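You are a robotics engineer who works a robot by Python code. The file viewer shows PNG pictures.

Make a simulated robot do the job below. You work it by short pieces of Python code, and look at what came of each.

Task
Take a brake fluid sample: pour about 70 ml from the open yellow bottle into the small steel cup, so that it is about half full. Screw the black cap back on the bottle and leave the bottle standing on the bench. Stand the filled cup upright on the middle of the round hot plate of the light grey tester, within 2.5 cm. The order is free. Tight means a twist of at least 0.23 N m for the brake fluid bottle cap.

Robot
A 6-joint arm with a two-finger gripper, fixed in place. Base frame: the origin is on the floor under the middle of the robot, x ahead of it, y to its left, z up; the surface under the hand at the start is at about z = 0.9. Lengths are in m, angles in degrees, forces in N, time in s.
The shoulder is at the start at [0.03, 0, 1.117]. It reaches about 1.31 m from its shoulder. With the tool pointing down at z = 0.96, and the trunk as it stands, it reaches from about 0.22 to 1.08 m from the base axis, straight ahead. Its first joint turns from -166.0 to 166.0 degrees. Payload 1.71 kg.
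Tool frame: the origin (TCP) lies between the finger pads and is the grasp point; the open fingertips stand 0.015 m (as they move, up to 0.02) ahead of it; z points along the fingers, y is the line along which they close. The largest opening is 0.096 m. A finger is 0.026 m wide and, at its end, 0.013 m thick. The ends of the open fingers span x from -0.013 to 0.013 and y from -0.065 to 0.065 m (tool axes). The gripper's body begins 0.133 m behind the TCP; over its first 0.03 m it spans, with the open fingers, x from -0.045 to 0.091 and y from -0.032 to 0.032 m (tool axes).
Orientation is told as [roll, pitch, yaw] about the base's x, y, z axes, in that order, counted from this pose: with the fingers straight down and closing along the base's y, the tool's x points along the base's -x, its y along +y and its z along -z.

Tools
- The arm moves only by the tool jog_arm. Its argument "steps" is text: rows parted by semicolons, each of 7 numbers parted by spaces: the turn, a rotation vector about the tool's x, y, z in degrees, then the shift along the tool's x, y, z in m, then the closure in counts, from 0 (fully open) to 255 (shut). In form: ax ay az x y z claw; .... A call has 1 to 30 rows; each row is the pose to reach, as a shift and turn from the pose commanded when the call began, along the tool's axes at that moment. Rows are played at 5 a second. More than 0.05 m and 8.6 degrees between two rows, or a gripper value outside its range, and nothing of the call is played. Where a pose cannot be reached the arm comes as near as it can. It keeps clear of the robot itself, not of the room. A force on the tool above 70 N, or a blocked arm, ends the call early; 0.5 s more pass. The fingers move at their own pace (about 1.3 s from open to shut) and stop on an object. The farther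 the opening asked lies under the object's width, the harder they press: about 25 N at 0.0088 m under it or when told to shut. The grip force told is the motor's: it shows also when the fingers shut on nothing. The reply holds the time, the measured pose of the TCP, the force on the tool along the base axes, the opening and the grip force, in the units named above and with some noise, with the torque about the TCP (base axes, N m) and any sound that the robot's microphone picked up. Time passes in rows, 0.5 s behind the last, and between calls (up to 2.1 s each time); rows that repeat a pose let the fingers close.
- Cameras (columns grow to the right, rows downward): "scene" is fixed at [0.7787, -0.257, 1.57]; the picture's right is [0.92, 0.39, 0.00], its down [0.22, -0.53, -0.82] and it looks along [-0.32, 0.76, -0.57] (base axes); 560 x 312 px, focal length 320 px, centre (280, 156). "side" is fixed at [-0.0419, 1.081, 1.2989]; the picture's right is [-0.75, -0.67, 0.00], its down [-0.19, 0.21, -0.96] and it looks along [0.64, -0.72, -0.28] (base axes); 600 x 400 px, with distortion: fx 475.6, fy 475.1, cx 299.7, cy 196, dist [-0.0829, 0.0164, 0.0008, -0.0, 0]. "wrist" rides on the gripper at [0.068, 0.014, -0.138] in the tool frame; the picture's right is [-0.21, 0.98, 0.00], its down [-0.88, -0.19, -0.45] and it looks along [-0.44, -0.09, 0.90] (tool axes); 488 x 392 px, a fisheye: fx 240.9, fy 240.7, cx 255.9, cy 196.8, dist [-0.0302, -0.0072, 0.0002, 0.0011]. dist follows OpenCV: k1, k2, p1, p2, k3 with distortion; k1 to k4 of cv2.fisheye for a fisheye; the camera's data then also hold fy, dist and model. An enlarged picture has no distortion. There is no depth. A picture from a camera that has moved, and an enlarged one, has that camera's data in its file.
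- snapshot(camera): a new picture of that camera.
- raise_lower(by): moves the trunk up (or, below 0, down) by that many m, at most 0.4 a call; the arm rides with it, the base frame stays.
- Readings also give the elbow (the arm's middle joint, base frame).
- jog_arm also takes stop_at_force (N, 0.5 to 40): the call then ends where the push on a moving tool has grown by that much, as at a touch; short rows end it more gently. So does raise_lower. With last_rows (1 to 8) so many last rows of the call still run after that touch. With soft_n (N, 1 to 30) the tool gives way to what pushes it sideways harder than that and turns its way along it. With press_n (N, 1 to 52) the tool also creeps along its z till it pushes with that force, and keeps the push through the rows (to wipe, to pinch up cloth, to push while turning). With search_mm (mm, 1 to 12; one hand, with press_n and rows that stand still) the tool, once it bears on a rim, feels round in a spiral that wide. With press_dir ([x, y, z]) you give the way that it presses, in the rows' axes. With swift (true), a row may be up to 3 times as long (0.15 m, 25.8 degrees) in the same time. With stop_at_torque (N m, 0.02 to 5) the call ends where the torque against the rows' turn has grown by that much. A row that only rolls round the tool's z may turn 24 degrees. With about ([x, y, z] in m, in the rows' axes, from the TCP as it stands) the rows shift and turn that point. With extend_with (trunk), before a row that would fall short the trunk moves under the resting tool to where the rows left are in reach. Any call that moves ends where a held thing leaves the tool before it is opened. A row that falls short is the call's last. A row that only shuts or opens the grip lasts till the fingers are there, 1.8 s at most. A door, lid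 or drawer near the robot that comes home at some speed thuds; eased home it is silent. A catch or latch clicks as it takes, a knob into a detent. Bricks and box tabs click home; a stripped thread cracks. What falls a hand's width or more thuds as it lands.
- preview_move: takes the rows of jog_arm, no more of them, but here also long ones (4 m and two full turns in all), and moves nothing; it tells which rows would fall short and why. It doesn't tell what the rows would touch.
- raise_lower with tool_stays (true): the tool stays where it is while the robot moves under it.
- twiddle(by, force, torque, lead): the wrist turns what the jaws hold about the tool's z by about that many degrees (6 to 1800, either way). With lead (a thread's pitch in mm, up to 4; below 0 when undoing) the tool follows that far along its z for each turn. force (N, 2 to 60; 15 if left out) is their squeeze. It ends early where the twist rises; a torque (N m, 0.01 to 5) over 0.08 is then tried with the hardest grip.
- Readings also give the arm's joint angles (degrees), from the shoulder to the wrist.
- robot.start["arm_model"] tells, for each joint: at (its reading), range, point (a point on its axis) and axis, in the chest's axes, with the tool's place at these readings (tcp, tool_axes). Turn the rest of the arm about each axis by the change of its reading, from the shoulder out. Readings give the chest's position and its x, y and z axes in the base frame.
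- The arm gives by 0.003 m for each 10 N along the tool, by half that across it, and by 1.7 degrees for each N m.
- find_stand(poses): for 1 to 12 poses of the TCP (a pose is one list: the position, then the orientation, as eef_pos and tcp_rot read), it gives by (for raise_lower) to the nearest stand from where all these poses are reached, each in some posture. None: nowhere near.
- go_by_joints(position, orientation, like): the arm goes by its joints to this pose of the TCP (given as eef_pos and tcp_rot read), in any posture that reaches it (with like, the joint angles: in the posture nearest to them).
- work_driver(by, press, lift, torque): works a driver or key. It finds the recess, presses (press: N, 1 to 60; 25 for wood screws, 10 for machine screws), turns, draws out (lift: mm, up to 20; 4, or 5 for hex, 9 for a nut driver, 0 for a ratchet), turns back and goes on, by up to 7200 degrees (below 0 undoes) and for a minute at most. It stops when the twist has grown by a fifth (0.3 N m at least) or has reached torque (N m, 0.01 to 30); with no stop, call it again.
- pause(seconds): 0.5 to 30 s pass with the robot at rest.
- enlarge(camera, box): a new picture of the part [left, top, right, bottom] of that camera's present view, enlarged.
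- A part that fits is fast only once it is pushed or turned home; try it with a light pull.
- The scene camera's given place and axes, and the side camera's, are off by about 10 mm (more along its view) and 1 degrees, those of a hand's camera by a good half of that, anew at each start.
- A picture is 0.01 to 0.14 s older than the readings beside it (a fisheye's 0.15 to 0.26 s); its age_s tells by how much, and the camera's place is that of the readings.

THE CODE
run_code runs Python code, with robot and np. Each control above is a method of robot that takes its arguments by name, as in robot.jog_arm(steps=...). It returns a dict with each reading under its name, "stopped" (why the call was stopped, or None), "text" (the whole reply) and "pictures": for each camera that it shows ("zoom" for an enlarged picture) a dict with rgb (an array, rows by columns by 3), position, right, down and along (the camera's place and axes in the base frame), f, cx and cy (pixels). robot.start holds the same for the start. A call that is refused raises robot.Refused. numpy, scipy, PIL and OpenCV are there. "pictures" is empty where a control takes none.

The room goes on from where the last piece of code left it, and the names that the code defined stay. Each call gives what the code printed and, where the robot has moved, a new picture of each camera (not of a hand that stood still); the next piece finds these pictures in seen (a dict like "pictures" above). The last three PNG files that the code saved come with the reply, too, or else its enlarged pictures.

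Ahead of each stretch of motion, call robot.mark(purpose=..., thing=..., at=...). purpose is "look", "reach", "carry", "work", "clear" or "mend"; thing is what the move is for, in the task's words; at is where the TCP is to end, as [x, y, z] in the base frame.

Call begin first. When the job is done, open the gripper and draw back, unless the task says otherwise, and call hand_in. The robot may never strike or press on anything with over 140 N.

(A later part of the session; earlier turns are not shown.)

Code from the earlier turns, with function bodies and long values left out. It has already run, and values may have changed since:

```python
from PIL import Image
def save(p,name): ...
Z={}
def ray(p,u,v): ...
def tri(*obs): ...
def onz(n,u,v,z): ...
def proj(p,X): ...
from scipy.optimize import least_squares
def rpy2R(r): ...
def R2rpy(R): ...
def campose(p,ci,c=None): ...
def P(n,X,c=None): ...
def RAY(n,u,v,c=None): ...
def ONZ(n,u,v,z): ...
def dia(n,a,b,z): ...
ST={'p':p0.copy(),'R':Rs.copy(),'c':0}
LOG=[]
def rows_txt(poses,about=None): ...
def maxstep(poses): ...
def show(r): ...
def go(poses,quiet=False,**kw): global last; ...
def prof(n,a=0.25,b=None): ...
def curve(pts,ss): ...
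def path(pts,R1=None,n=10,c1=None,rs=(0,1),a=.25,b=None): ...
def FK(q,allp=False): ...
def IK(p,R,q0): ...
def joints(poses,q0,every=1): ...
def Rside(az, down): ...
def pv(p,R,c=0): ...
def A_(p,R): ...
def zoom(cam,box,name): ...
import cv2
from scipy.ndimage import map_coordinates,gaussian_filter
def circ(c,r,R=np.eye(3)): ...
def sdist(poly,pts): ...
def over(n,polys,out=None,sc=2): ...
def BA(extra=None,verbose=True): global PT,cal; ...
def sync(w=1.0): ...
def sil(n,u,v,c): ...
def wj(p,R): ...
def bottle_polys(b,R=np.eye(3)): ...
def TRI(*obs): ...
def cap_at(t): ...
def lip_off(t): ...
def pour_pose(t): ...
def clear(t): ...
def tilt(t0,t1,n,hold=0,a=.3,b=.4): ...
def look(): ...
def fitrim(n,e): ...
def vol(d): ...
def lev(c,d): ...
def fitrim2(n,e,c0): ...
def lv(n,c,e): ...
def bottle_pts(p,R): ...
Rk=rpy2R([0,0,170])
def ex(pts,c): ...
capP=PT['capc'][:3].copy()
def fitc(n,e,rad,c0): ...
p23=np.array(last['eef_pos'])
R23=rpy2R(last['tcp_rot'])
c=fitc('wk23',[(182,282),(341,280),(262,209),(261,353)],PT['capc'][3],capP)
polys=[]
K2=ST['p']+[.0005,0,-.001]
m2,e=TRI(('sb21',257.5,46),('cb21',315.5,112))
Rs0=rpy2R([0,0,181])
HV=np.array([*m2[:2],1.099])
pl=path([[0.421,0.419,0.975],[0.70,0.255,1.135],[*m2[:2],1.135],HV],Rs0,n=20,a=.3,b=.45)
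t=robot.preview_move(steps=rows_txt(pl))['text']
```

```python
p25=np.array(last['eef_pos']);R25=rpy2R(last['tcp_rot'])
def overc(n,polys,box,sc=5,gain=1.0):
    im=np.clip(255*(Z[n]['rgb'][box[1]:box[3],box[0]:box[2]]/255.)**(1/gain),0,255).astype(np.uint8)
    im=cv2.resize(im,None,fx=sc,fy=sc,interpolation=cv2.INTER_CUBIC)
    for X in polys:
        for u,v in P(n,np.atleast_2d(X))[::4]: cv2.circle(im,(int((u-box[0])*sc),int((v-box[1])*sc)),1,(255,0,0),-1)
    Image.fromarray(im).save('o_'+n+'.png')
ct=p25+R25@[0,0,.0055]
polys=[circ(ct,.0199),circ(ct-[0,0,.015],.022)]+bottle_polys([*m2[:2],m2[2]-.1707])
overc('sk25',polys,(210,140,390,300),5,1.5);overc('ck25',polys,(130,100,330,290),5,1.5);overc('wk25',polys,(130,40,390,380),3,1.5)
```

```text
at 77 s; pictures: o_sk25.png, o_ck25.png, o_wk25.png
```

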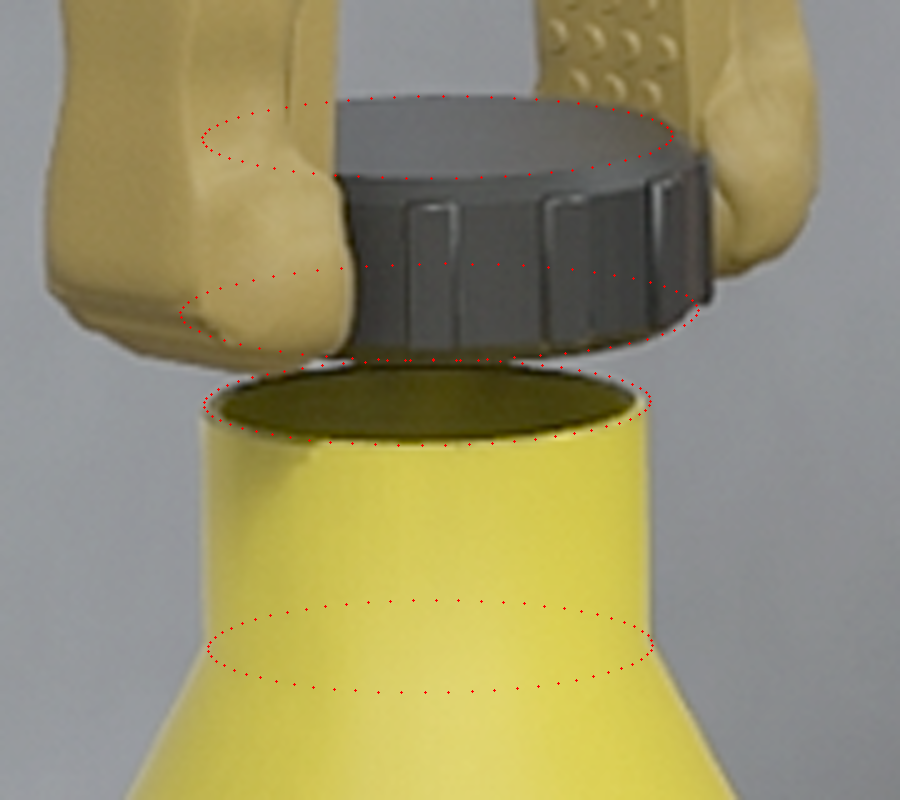

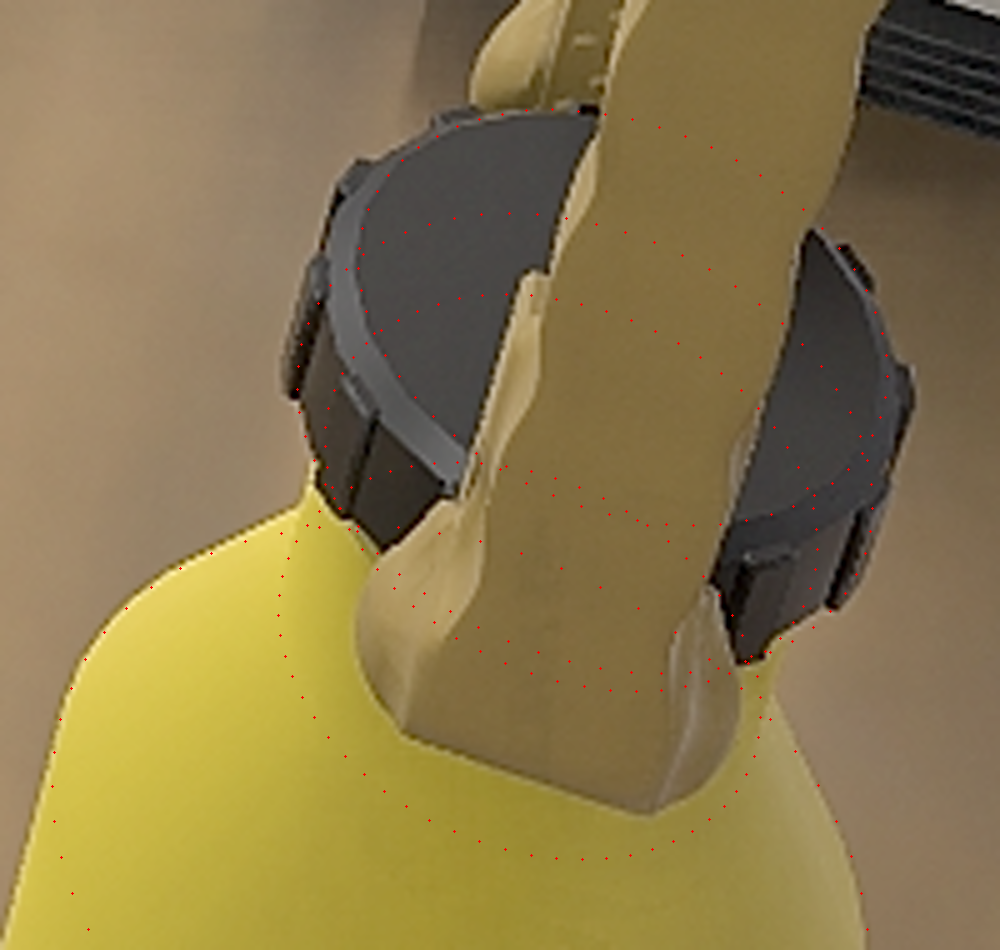

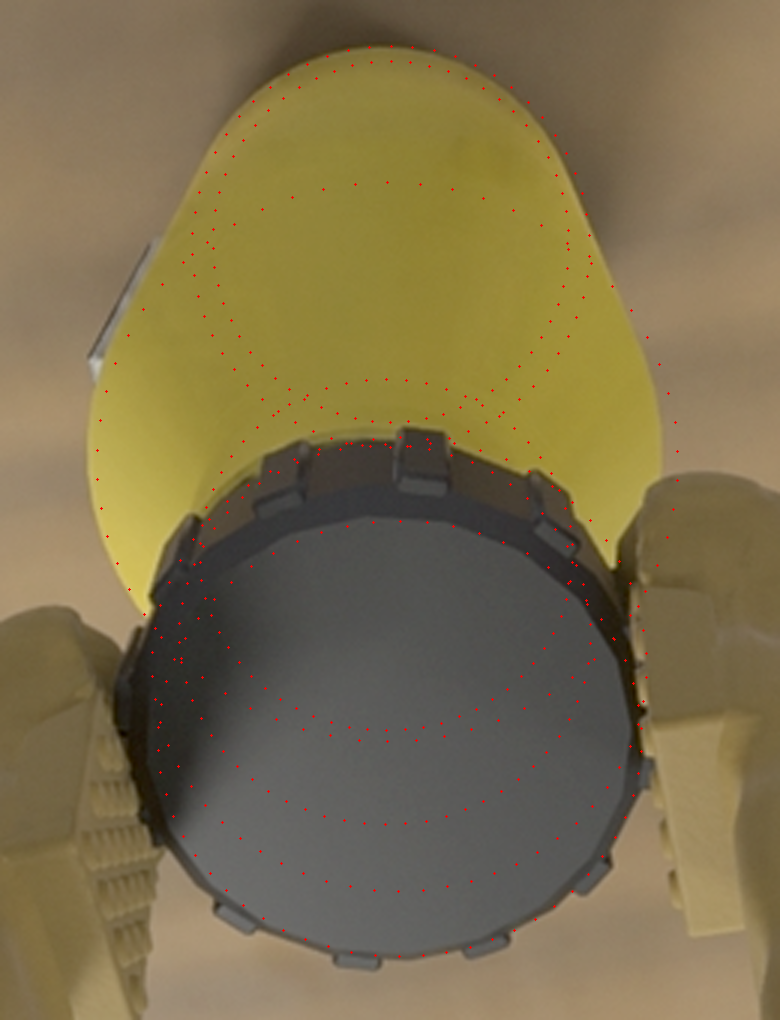

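```python
MX=np.array([0.8085,0.1851])
sync(1.0);Rs0=rpy2R([0,0,180.5])
r=go(path([[*MX,1.096],[*MX,1.0915]],Rs0,n=3),quiet=True);print(r['eef_pos'],r['tcp_rot'],r['force'])
sync(.8)
if np.linalg.norm(ST['p'][:2]-MX)<.0015:
    r=go([(np.array([*MX,z]),Rs0,200) for z in np.arange(1.090,1.071,-.002)],stop_at_force=4)
zoom('side',[250,122,314,186],'sk26');zoom('scene',[355,215,420,280],'ck26');zoom('wrist',[170,110,330,250],'wk26')
```

```text
[0.8087, 0.1851, 1.0928] [-0.3, 0.1, -179.4] [-0.5, -0.7, 0.9]
clock: 78.8
eef_pos: [0.8085, 0.1849, 1.0928]
tcp_rot: [-0.3, 0.0, -179.4]
force: [0.0, 0.8, 1.7]
torque: [0.0, -0.05, 0.02]
grip_width: 0.0432
gripper_force: 25.2
joint angles: [-13.6, 31.2, 0.0, 113.9, 0.0, 89.1, -167.0]
elbow: [0.2811, 0.0613, 1.544]
joints allow a turn about the tool's z of: [340.0, 0.0]
trunk travel left (down, up): [-0.284, 0.106]
chest position: [0.0186, -0.0005, 1.1169]
chest axes: [[0.9999, 0.0, -0.0158], [0.0, 1.0, -0.0001], [0.0158, 0.0001, 0.9999]]
stopped in row 2: the force on the tool changed by as much as was asked; the commanded pose now lies on the row's line, as far along as the tool got
at 79 s; pictures: scene, wrist, side, sk26.png, ck26.png, wk26.png
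```

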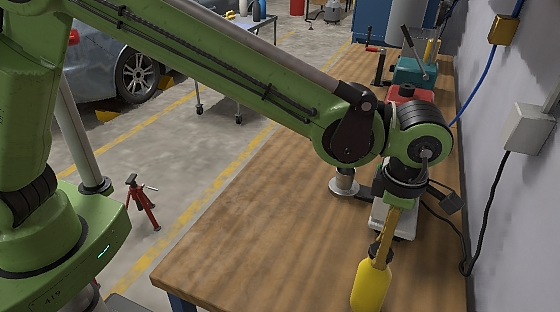

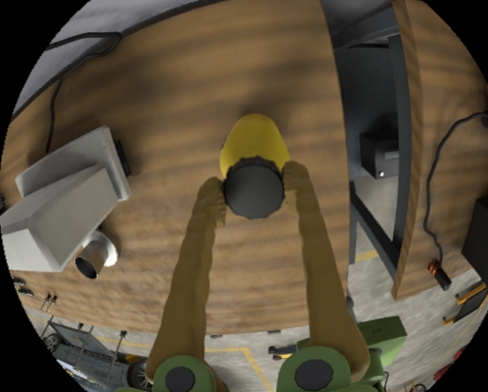

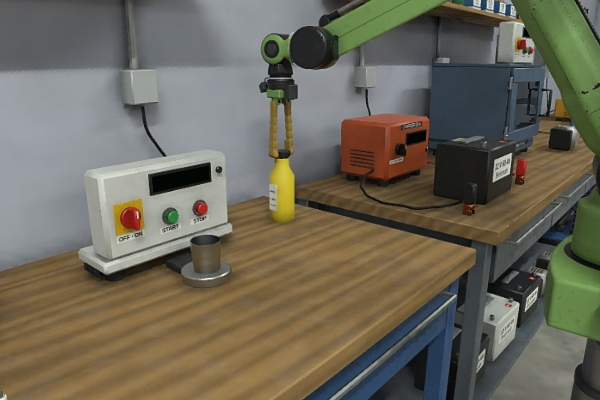

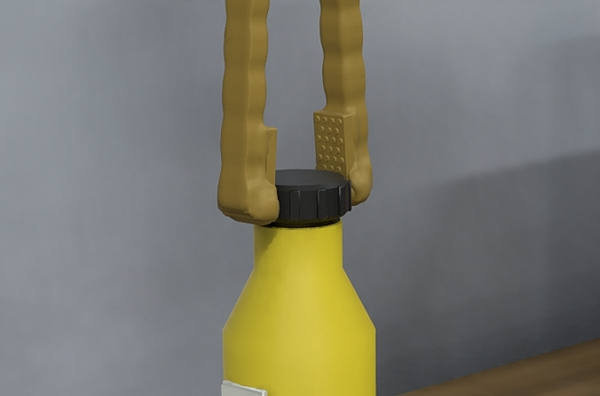

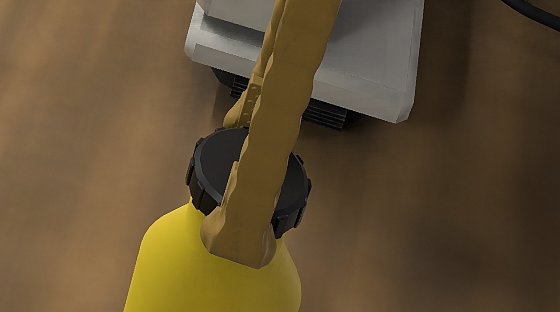

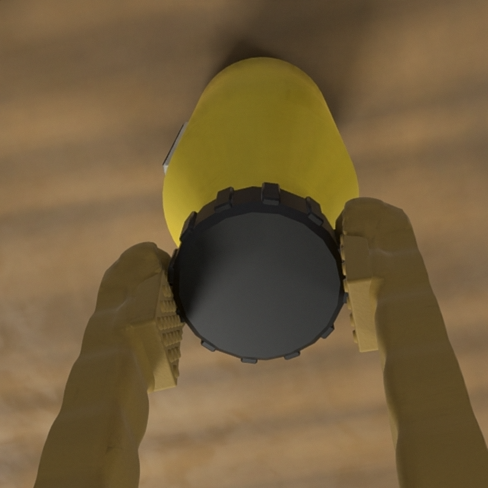

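```python
zoom('side',[250,122,314,186],'sk27');zoom('scene',[355,215,420,280],'ck27');zoom('side',[250,148,330,230],'sb27')
p26=np.array(last['eef_pos']);R26=rpy2R(last['tcp_rot'])
ct=p26+R26@[0,0,.0055]
polys=[circ(ct,.0199),circ(ct-[0,0,.015],.022)]+bottle_polys([*m2[:2],m2[2]-.1707])
overc('sk27',polys,(210,140,390,300),5,1.5);overc('ck27',polys,(130,100,330,290),5,1.5)
a=np.concatenate([Z['sb21']['rgb'][:,170:350],Z['sb27']['rgb'][:,170:350]],1)
Image.fromarray(cv2.resize(a.astype(np.uint8),None,fx=2.5,fy=2.5,interpolation=cv2.INTER_CUBIC)).save('cmp.png')
def edges(n,rows,u0,u1):
    im=Z[n]['rgb'].astype(float);y=(im[...,1]-im[...,2])/(im.sum(-1)+20)
    out=[]
    for v in rows:
        f=gaussian_filter(y[v-2:v+3].mean(0),1.0);g=np.gradient(f)[u0:u1]
        def sub(g):
            i=np.argmax(g[1:-1])+1;return u0+i+.5*(g[i-1]-g[i+1])/(g[i-1]-2*g[i]+g[i+1])
        out.append((v,round(sub(g),1),round(sub(-g),1)))
    return out
for n in('sb21','sb27'): print(np.array(edges(n,[68,145,160,320,335],185,335)).tolist())
```

```text
[[68.0, 222.8, 291.3], [145.0, 198.7, 317.8], [160.0, 198.9, 317.9], [320.0, 202.9, 318.2], [335.0, 204.3, 316.6]]
[[68.0, 225.1, 293.9], [145.0, 200.9, 320.2], [160.0, 201.1, 320.5], [320.0, 204.5, 320.0], [335.0, 206.2, 318.3]]
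at 79 s; pictures: o_sk27.png, o_ck27.png, cmp.png
```

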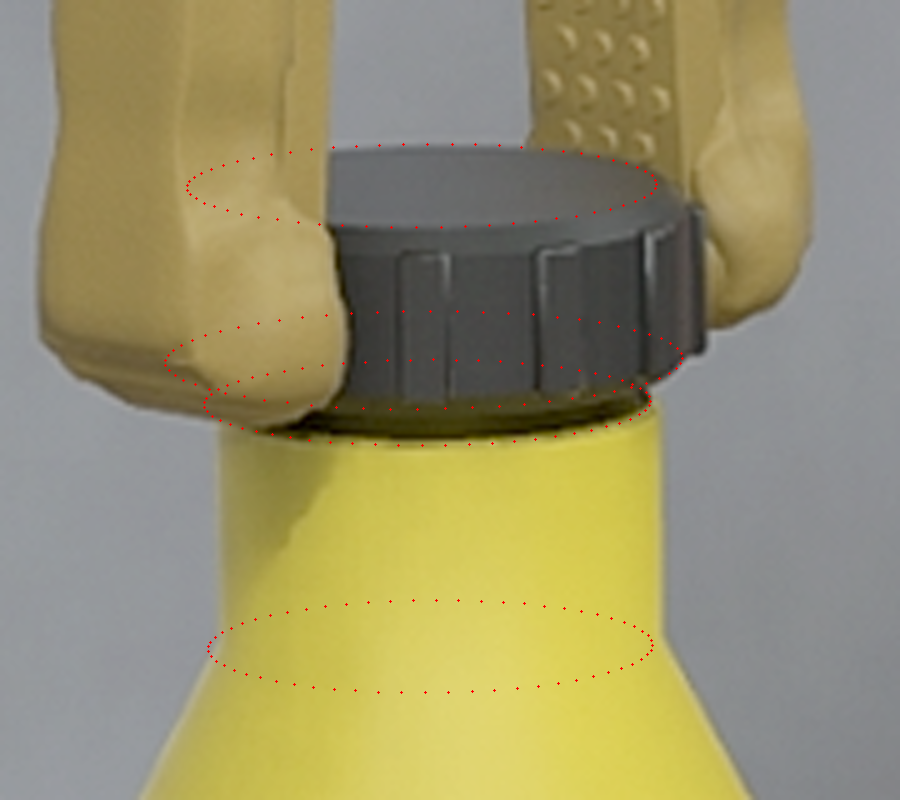

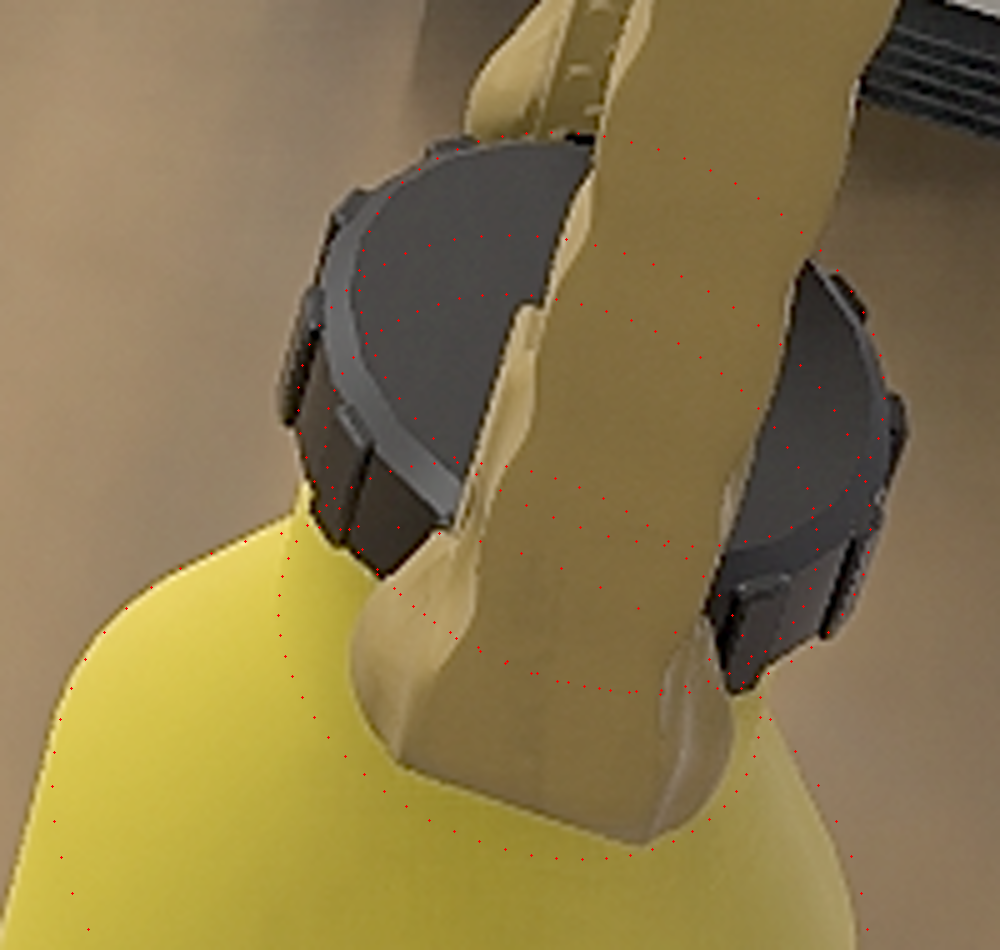

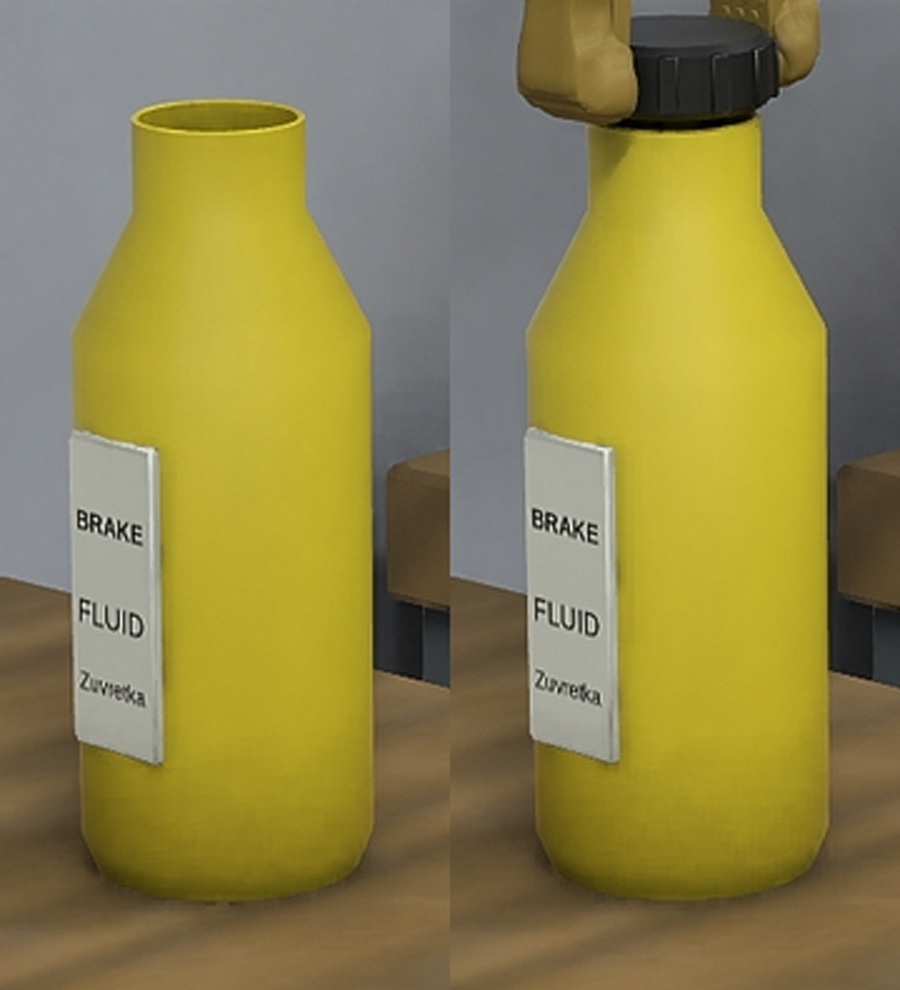

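```python
def turn(angs,c=200,**kw):
    global last
    r=robot.jog_arm(steps='; '.join('0 0 %.2f 0 0 0 %d'%(a,c) for a in angs),**kw);last=r;LOG.append({k:r[k] for k in r if k!='pictures'})
    ST.update(p=np.array(r['eef_pos']),R=rpy2R(r['tcp_rot']),c=c);print(r['text']);return r
robot.mark(purpose='work',thing='screw the black cap onto the bottle',at=[0.8085,0.185,1.089])
angs=210*prof(15,.25,.2);print(np.diff(np.r_[0,angs]).round(1))
r=turn(angs,press_n=16,stop_at_torque=0.2)
zoom('side',[250,122,314,186],'sk28');zoom('wrist',[170,110,330,250],'wk28');zoom('side',[250,148,330,230],'sb28')
```

```text
[ 3.5  9.8 14.4 16.5 16.7 16.7 16.7 16.7 16.7 16.7 16.7 16.7 16.  11.7
  4.3]
clock: 82.5
eef_pos: [0.8081, 0.1854, 1.0895]
tcp_rot: [-0.1, 0.1, -28.9]
force: [-1.1, 0.9, 13.2]
torque: [-0.03, 0.0, 0.04]
grip_width: 0.0432
gripper_force: 24.8
joint angles: [-13.7, 31.4, 0.0, 114.2, -0.2, 89.2, 42.6]
elbow: [0.2833, 0.0629, 1.5412]
joints allow a turn about the tool's z of: [130.0, -210.0]
trunk travel left (down, up): [-0.284, 0.106]
chest position: [0.0168, 0.0001, 1.1175]
chest axes: [[0.9999, 0.0, -0.0149], [0.0, 1.0, 0.0], [0.0149, 0.0, 0.9999]]
at 82 s; pictures: scene, wrist, side, sk28.png, wk28.png, sb28.png
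```

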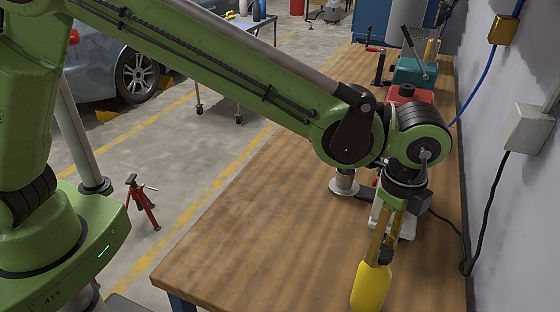

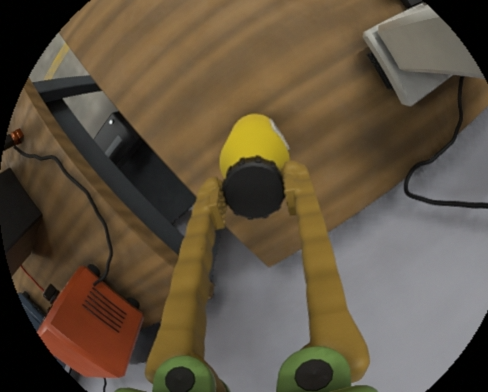

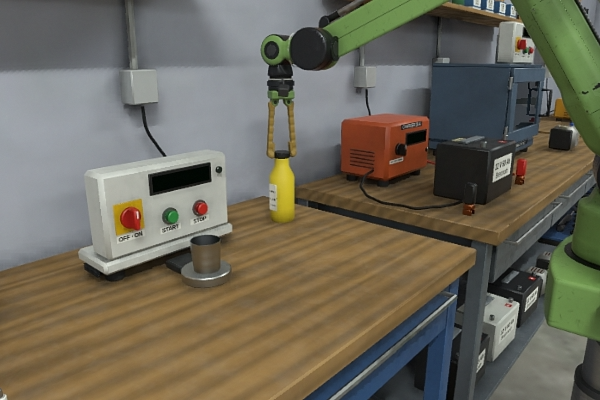

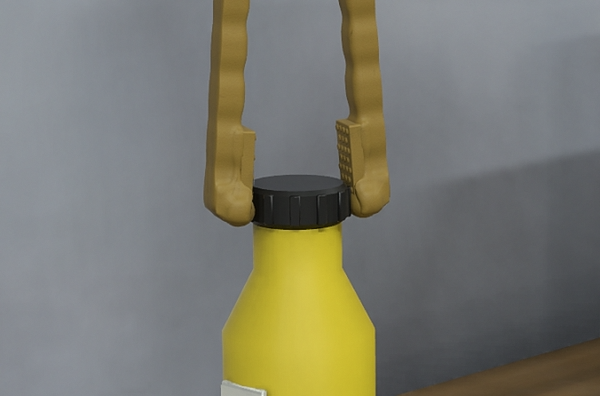

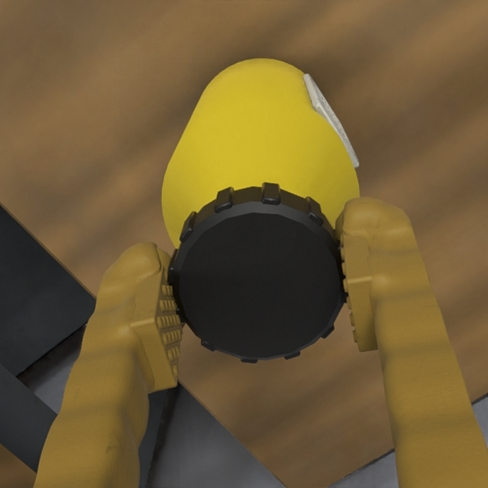

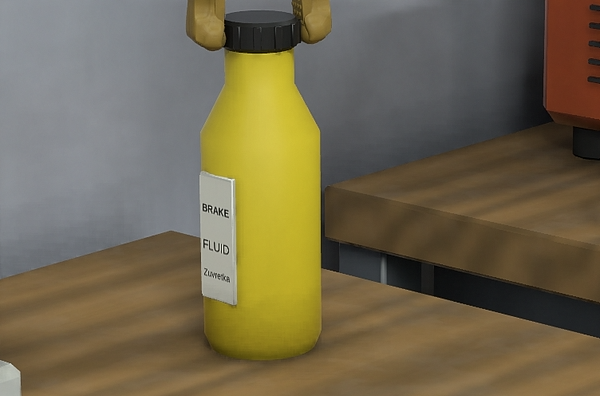

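```python
angs=np.arange(1,29)*4.5
r=turn(angs,press_n=28,stop_at_torque=0.28)
zoom('side',[250,122,314,186],'sk29');zoom('wrist',[170,110,330,250],'wk29');zoom('side',[250,148,330,230],'sb29')
```

```text
clock: 90.8
eef_pos: [0.8066, 0.1845, 1.0887]
tcp_rot: [-0.1, 0.0, -154.6]
force: [0.6, 0.3, 28.0]
torque: [-0.02, -0.02, 0.35]
grip_width: 0.0432
gripper_force: 24.3
joint angles: [-13.7, 31.4, 0.0, 114.3, -0.1, 89.2, 168.2]
elbow: [0.2846, 0.0614, 1.5455]
joints allow a turn about the tool's z of: [0.0, -340.0]
trunk travel left (down, up): [-0.284, 0.106]
chest position: [0.0162, -0.0008, 1.1158]
chest axes: [[0.9999, 0.0, -0.0144], [0.0, 1.0, 0.0003], [0.0144, -0.0003, 0.9999]]
at 91 s; pictures: scene, wrist, side, sk29.png, wk29.png, sb29.png
```

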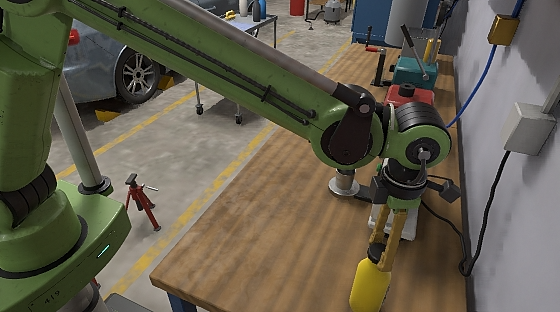

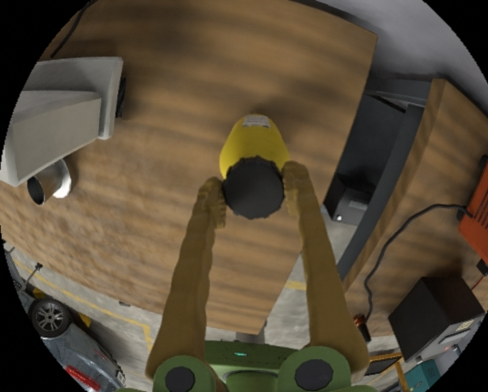

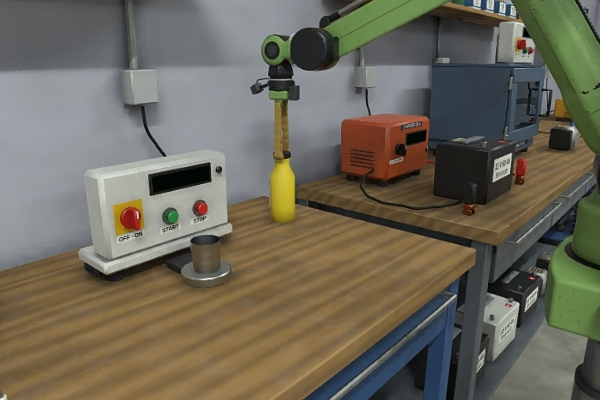

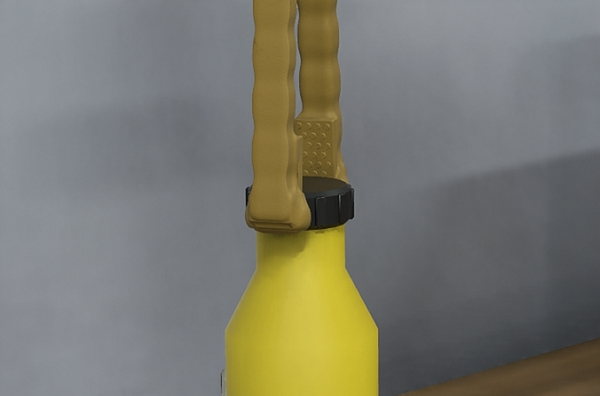

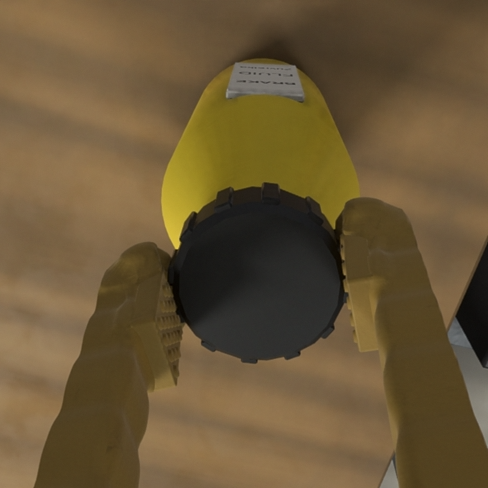

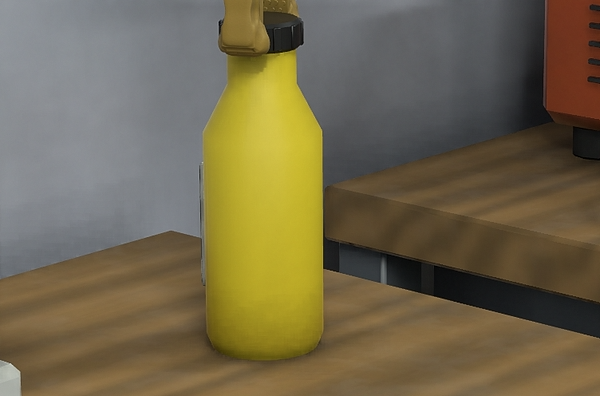

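```python
q=robot.snapshot(camera='side');print([k for k in q],q['text'][:300])
T=[]
for i in range(3):
    r=robot.pause(seconds=0.5);last=r;T.append(r['torque'][2]);print(r['torque'],r['force'],r.get('mean force'),r['tcp_rot'])
print(np.mean(T),'free-air z torque',np.mean([l['torque'][2] for l in LOG[:-3]]).round(3),np.std([l['torque'][2] for l in LOG[:-3]]).round(3))
```

```text
['stopped', 'text', 'taken', 'pictures'] taken
[0.0, 0.0, 0.24] [2.0, 0.4, 27.8] [0.41, 0.61, 28.5] [-0.1, 0.0, -154.7]
[0.0, 0.02, 0.24] [0.4, 0.9, 28.0] [0.15, 0.38, 27.98] [-0.1, -0.1, -154.8]
[0.04, 0.0, 0.2] [-0.4, 0.7, 28.2] [0.56, 0.77, 28.07] [-0.1, -0.1, -154.8]
0.22666666666666666 free-air z torque -0.005 0.017
at 92 s; pictures: scene, wrist, side
```

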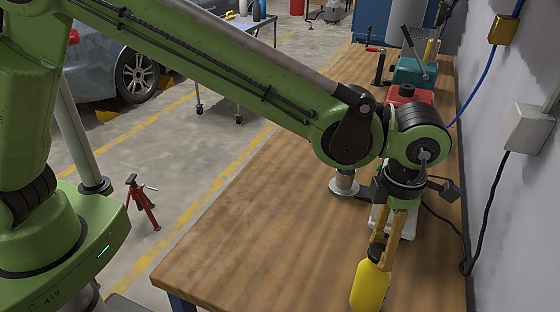

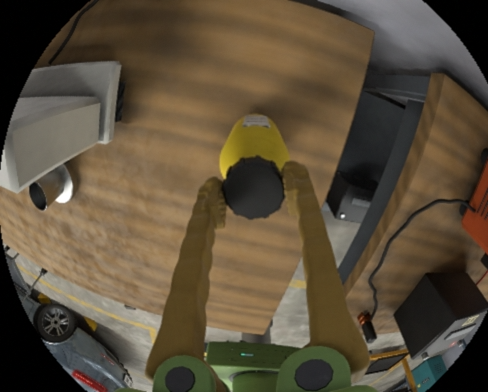

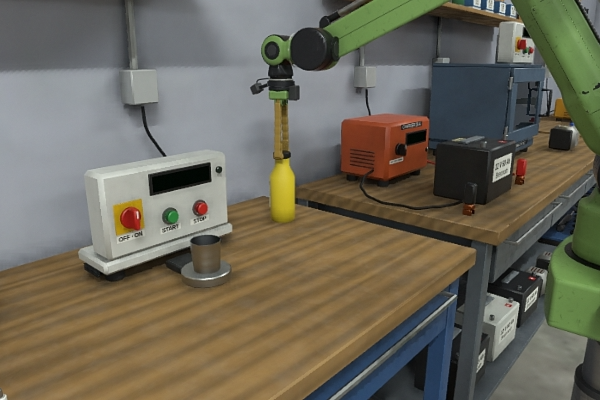

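```python
angs=[0,0,.6,1.2,1.8,2.4]
t=robot.preview_move(steps='; '.join('0 0 %.2f 0 0 0 200'%a for a in angs))['text'];print(t)
zoom('wrist',[215,100,295,175],'wl0')
if t.startswith('every'):
    r=turn(angs,press_n=36,stop_at_torque=0.25)
zoom('wrist',[215,100,295,175],'wl1');zoom('side',[260,135,306,175],'sk30')
```

```text
every row is in reach
clock: 94.5
eef_pos: [0.8065, 0.1843, 1.0886]
tcp_rot: [-0.2, 0.0, -156.8]
force: [1.1, 0.7, 36.0]
torque: [0.01, 0.02, 0.32]
grip_width: 0.0432
gripper_force: 25.1
joint angles: [-13.6, 31.5, 0.0, 114.3, 0.0, 89.2, 170.4]
elbow: [0.2855, 0.0602, 1.5449]
joints allow a turn about the tool's z of: [0.0, -340.0]
trunk travel left (down, up): [-0.284, 0.106]
chest position: [0.0159, -0.0009, 1.1158]
chest axes: [[0.9999, 0.0, -0.014], [0.0, 1.0, 0.0003], [0.014, -0.0003, 0.9999]]
at 95 s; pictures: scene, wrist, side, wl0.png, wl1.png, sk30.png
```

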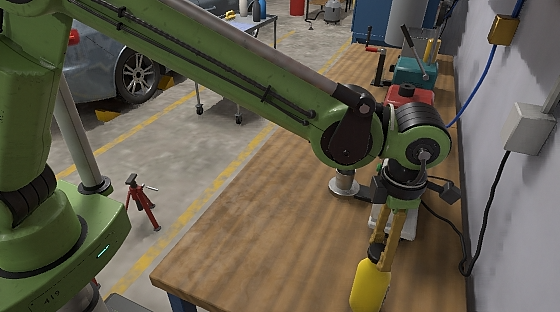

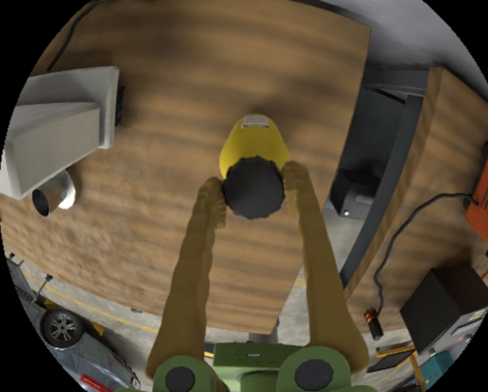

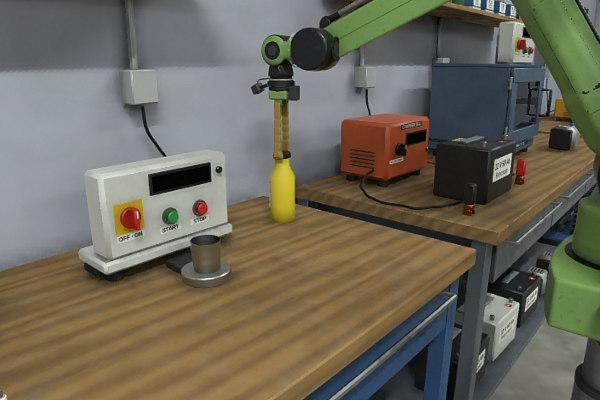

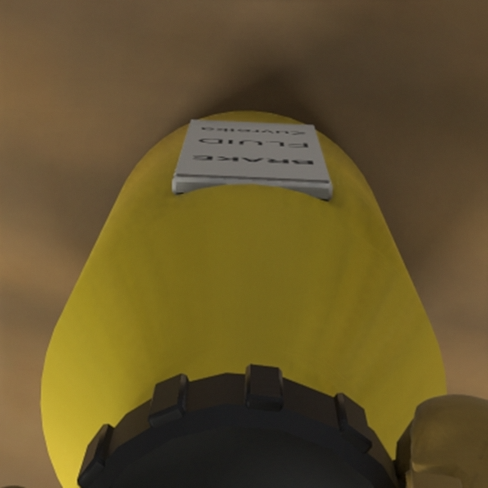

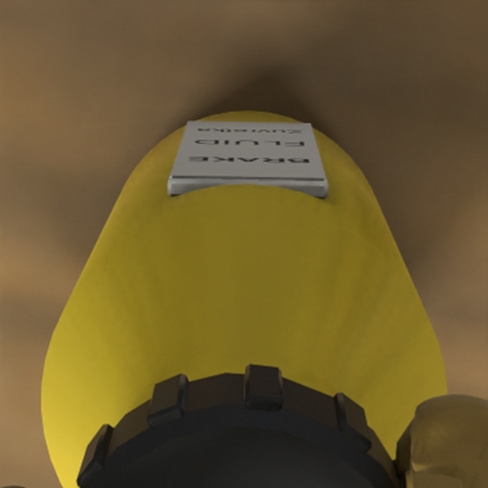

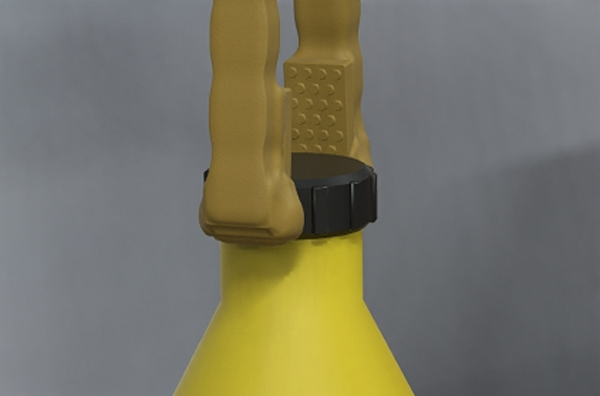

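```python
END=np.array([0.70,0.16,1.20])
robot.mark(purpose='clear',thing='black cap',at=END.tolist())
r=turn([-.15,-.3,-.4,-.4],press_n=1)
if abs(r['force'][2])<6:
    pz=ST['p'].copy()
    r=go([(pz,ST['R'],60)],quiet=True);print(r['eef_pos'],r['force'],r['grip_width'])
    if r['grip_width']>.065:
        pl=path([pz+[0,0,.08],END],None,n=9,c1=0,a=.4);print(maxstep(pl))
        r=go(pl)
zoom('side',[250,135,330,230],'sb31');zoom('scene',[318,155,372,205],'cc31');zoom('side',[150,205,260,300],'sc31')
```

```text
clock: 95.8
eef_pos: [0.8083, 0.1857, 1.0898]
tcp_rot: [-0.2, -0.3, -157.4]
force: [-1.0, -0.4, 1.0]
torque: [0.0, 0.07, -0.02]
grip_width: 0.0432
gripper_force: 25.6
joint angles: [-13.7, 31.5, 0.0, 114.1, -0.1, 89.3, 171.1]
elbow: [0.2812, 0.0621, 1.5423]
joints allow a turn about the tool's z of: [0.0, -340.0]
trunk travel left (down, up): [-0.284, 0.106]
chest position: [0.0179, 0.0005, 1.1168]
chest axes: [[0.9999, 0.0, -0.0157], [0.0, 1.0, 0.0], [0.0157, 0.0, 0.9999]]
[0.8082, 0.1854, 1.0893] [-0.9, -0.3, 0.3] 0.0735
(np.float64(0.0266), np.float64(0.0))
clock: 99.1
eef_pos: [0.7003, 0.1583, 1.1997]
tcp_rot: [0.1, -0.1, -157.5]
force: [0.3, -0.8, 0.4]
torque: [0.01, 0.02, -0.01]
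grip_width: 0.0949
gripper_force: 0.0
joint angles: [-13.8, 14.8, 0.0, 107.3, -0.3, 89.2, 171.2]
elbow: [0.1537, 0.0323, 1.602]
joints allow a turn about the tool's z of: [0.0, -340.0]
trunk travel left (down, up): [-0.284, 0.106]
chest position: [0.0179, 0.0005, 1.1168]
chest axes: [[0.9999, 0.0, -0.0158], [0.0, 1.0, -0.0001], [0.0158, 0.0001, 0.9999]]
at 99 s; pictures: scene, wrist, side, sb31.png, cc31.png, sc31.png
```

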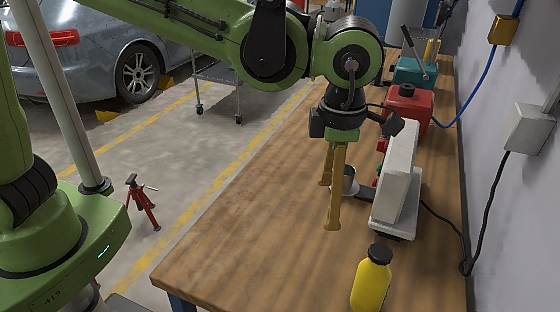

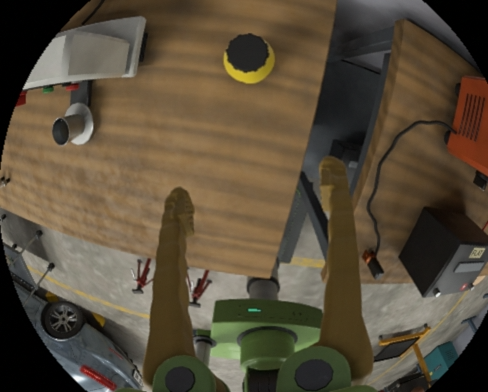

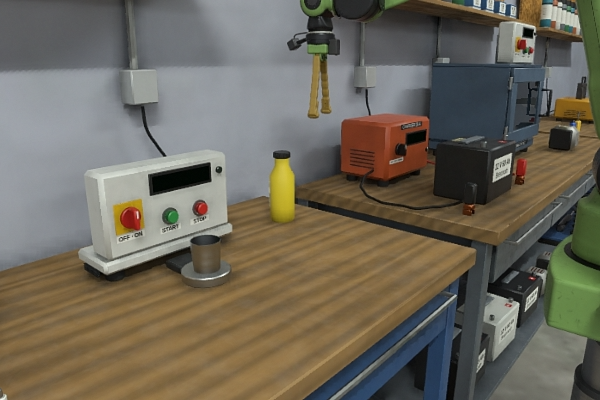

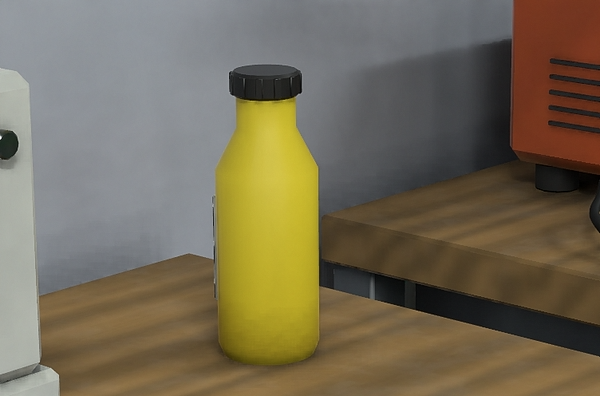

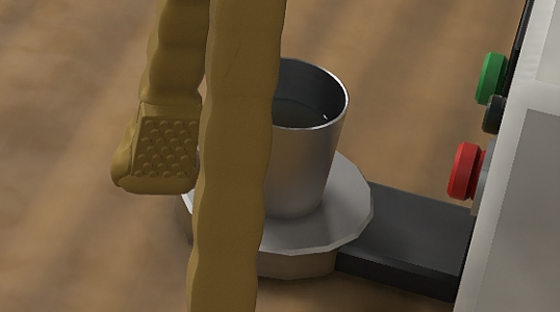

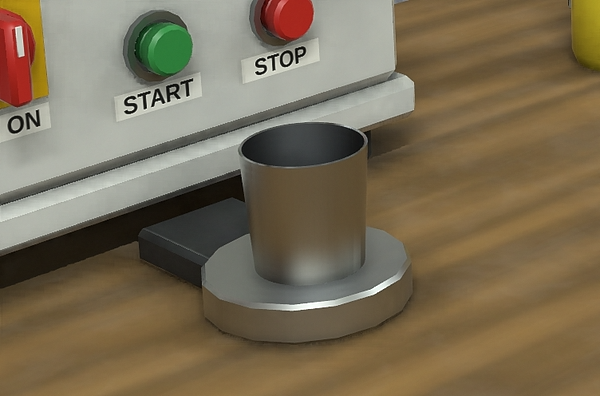

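Request:
hand_in()

```text
Handed in.
```

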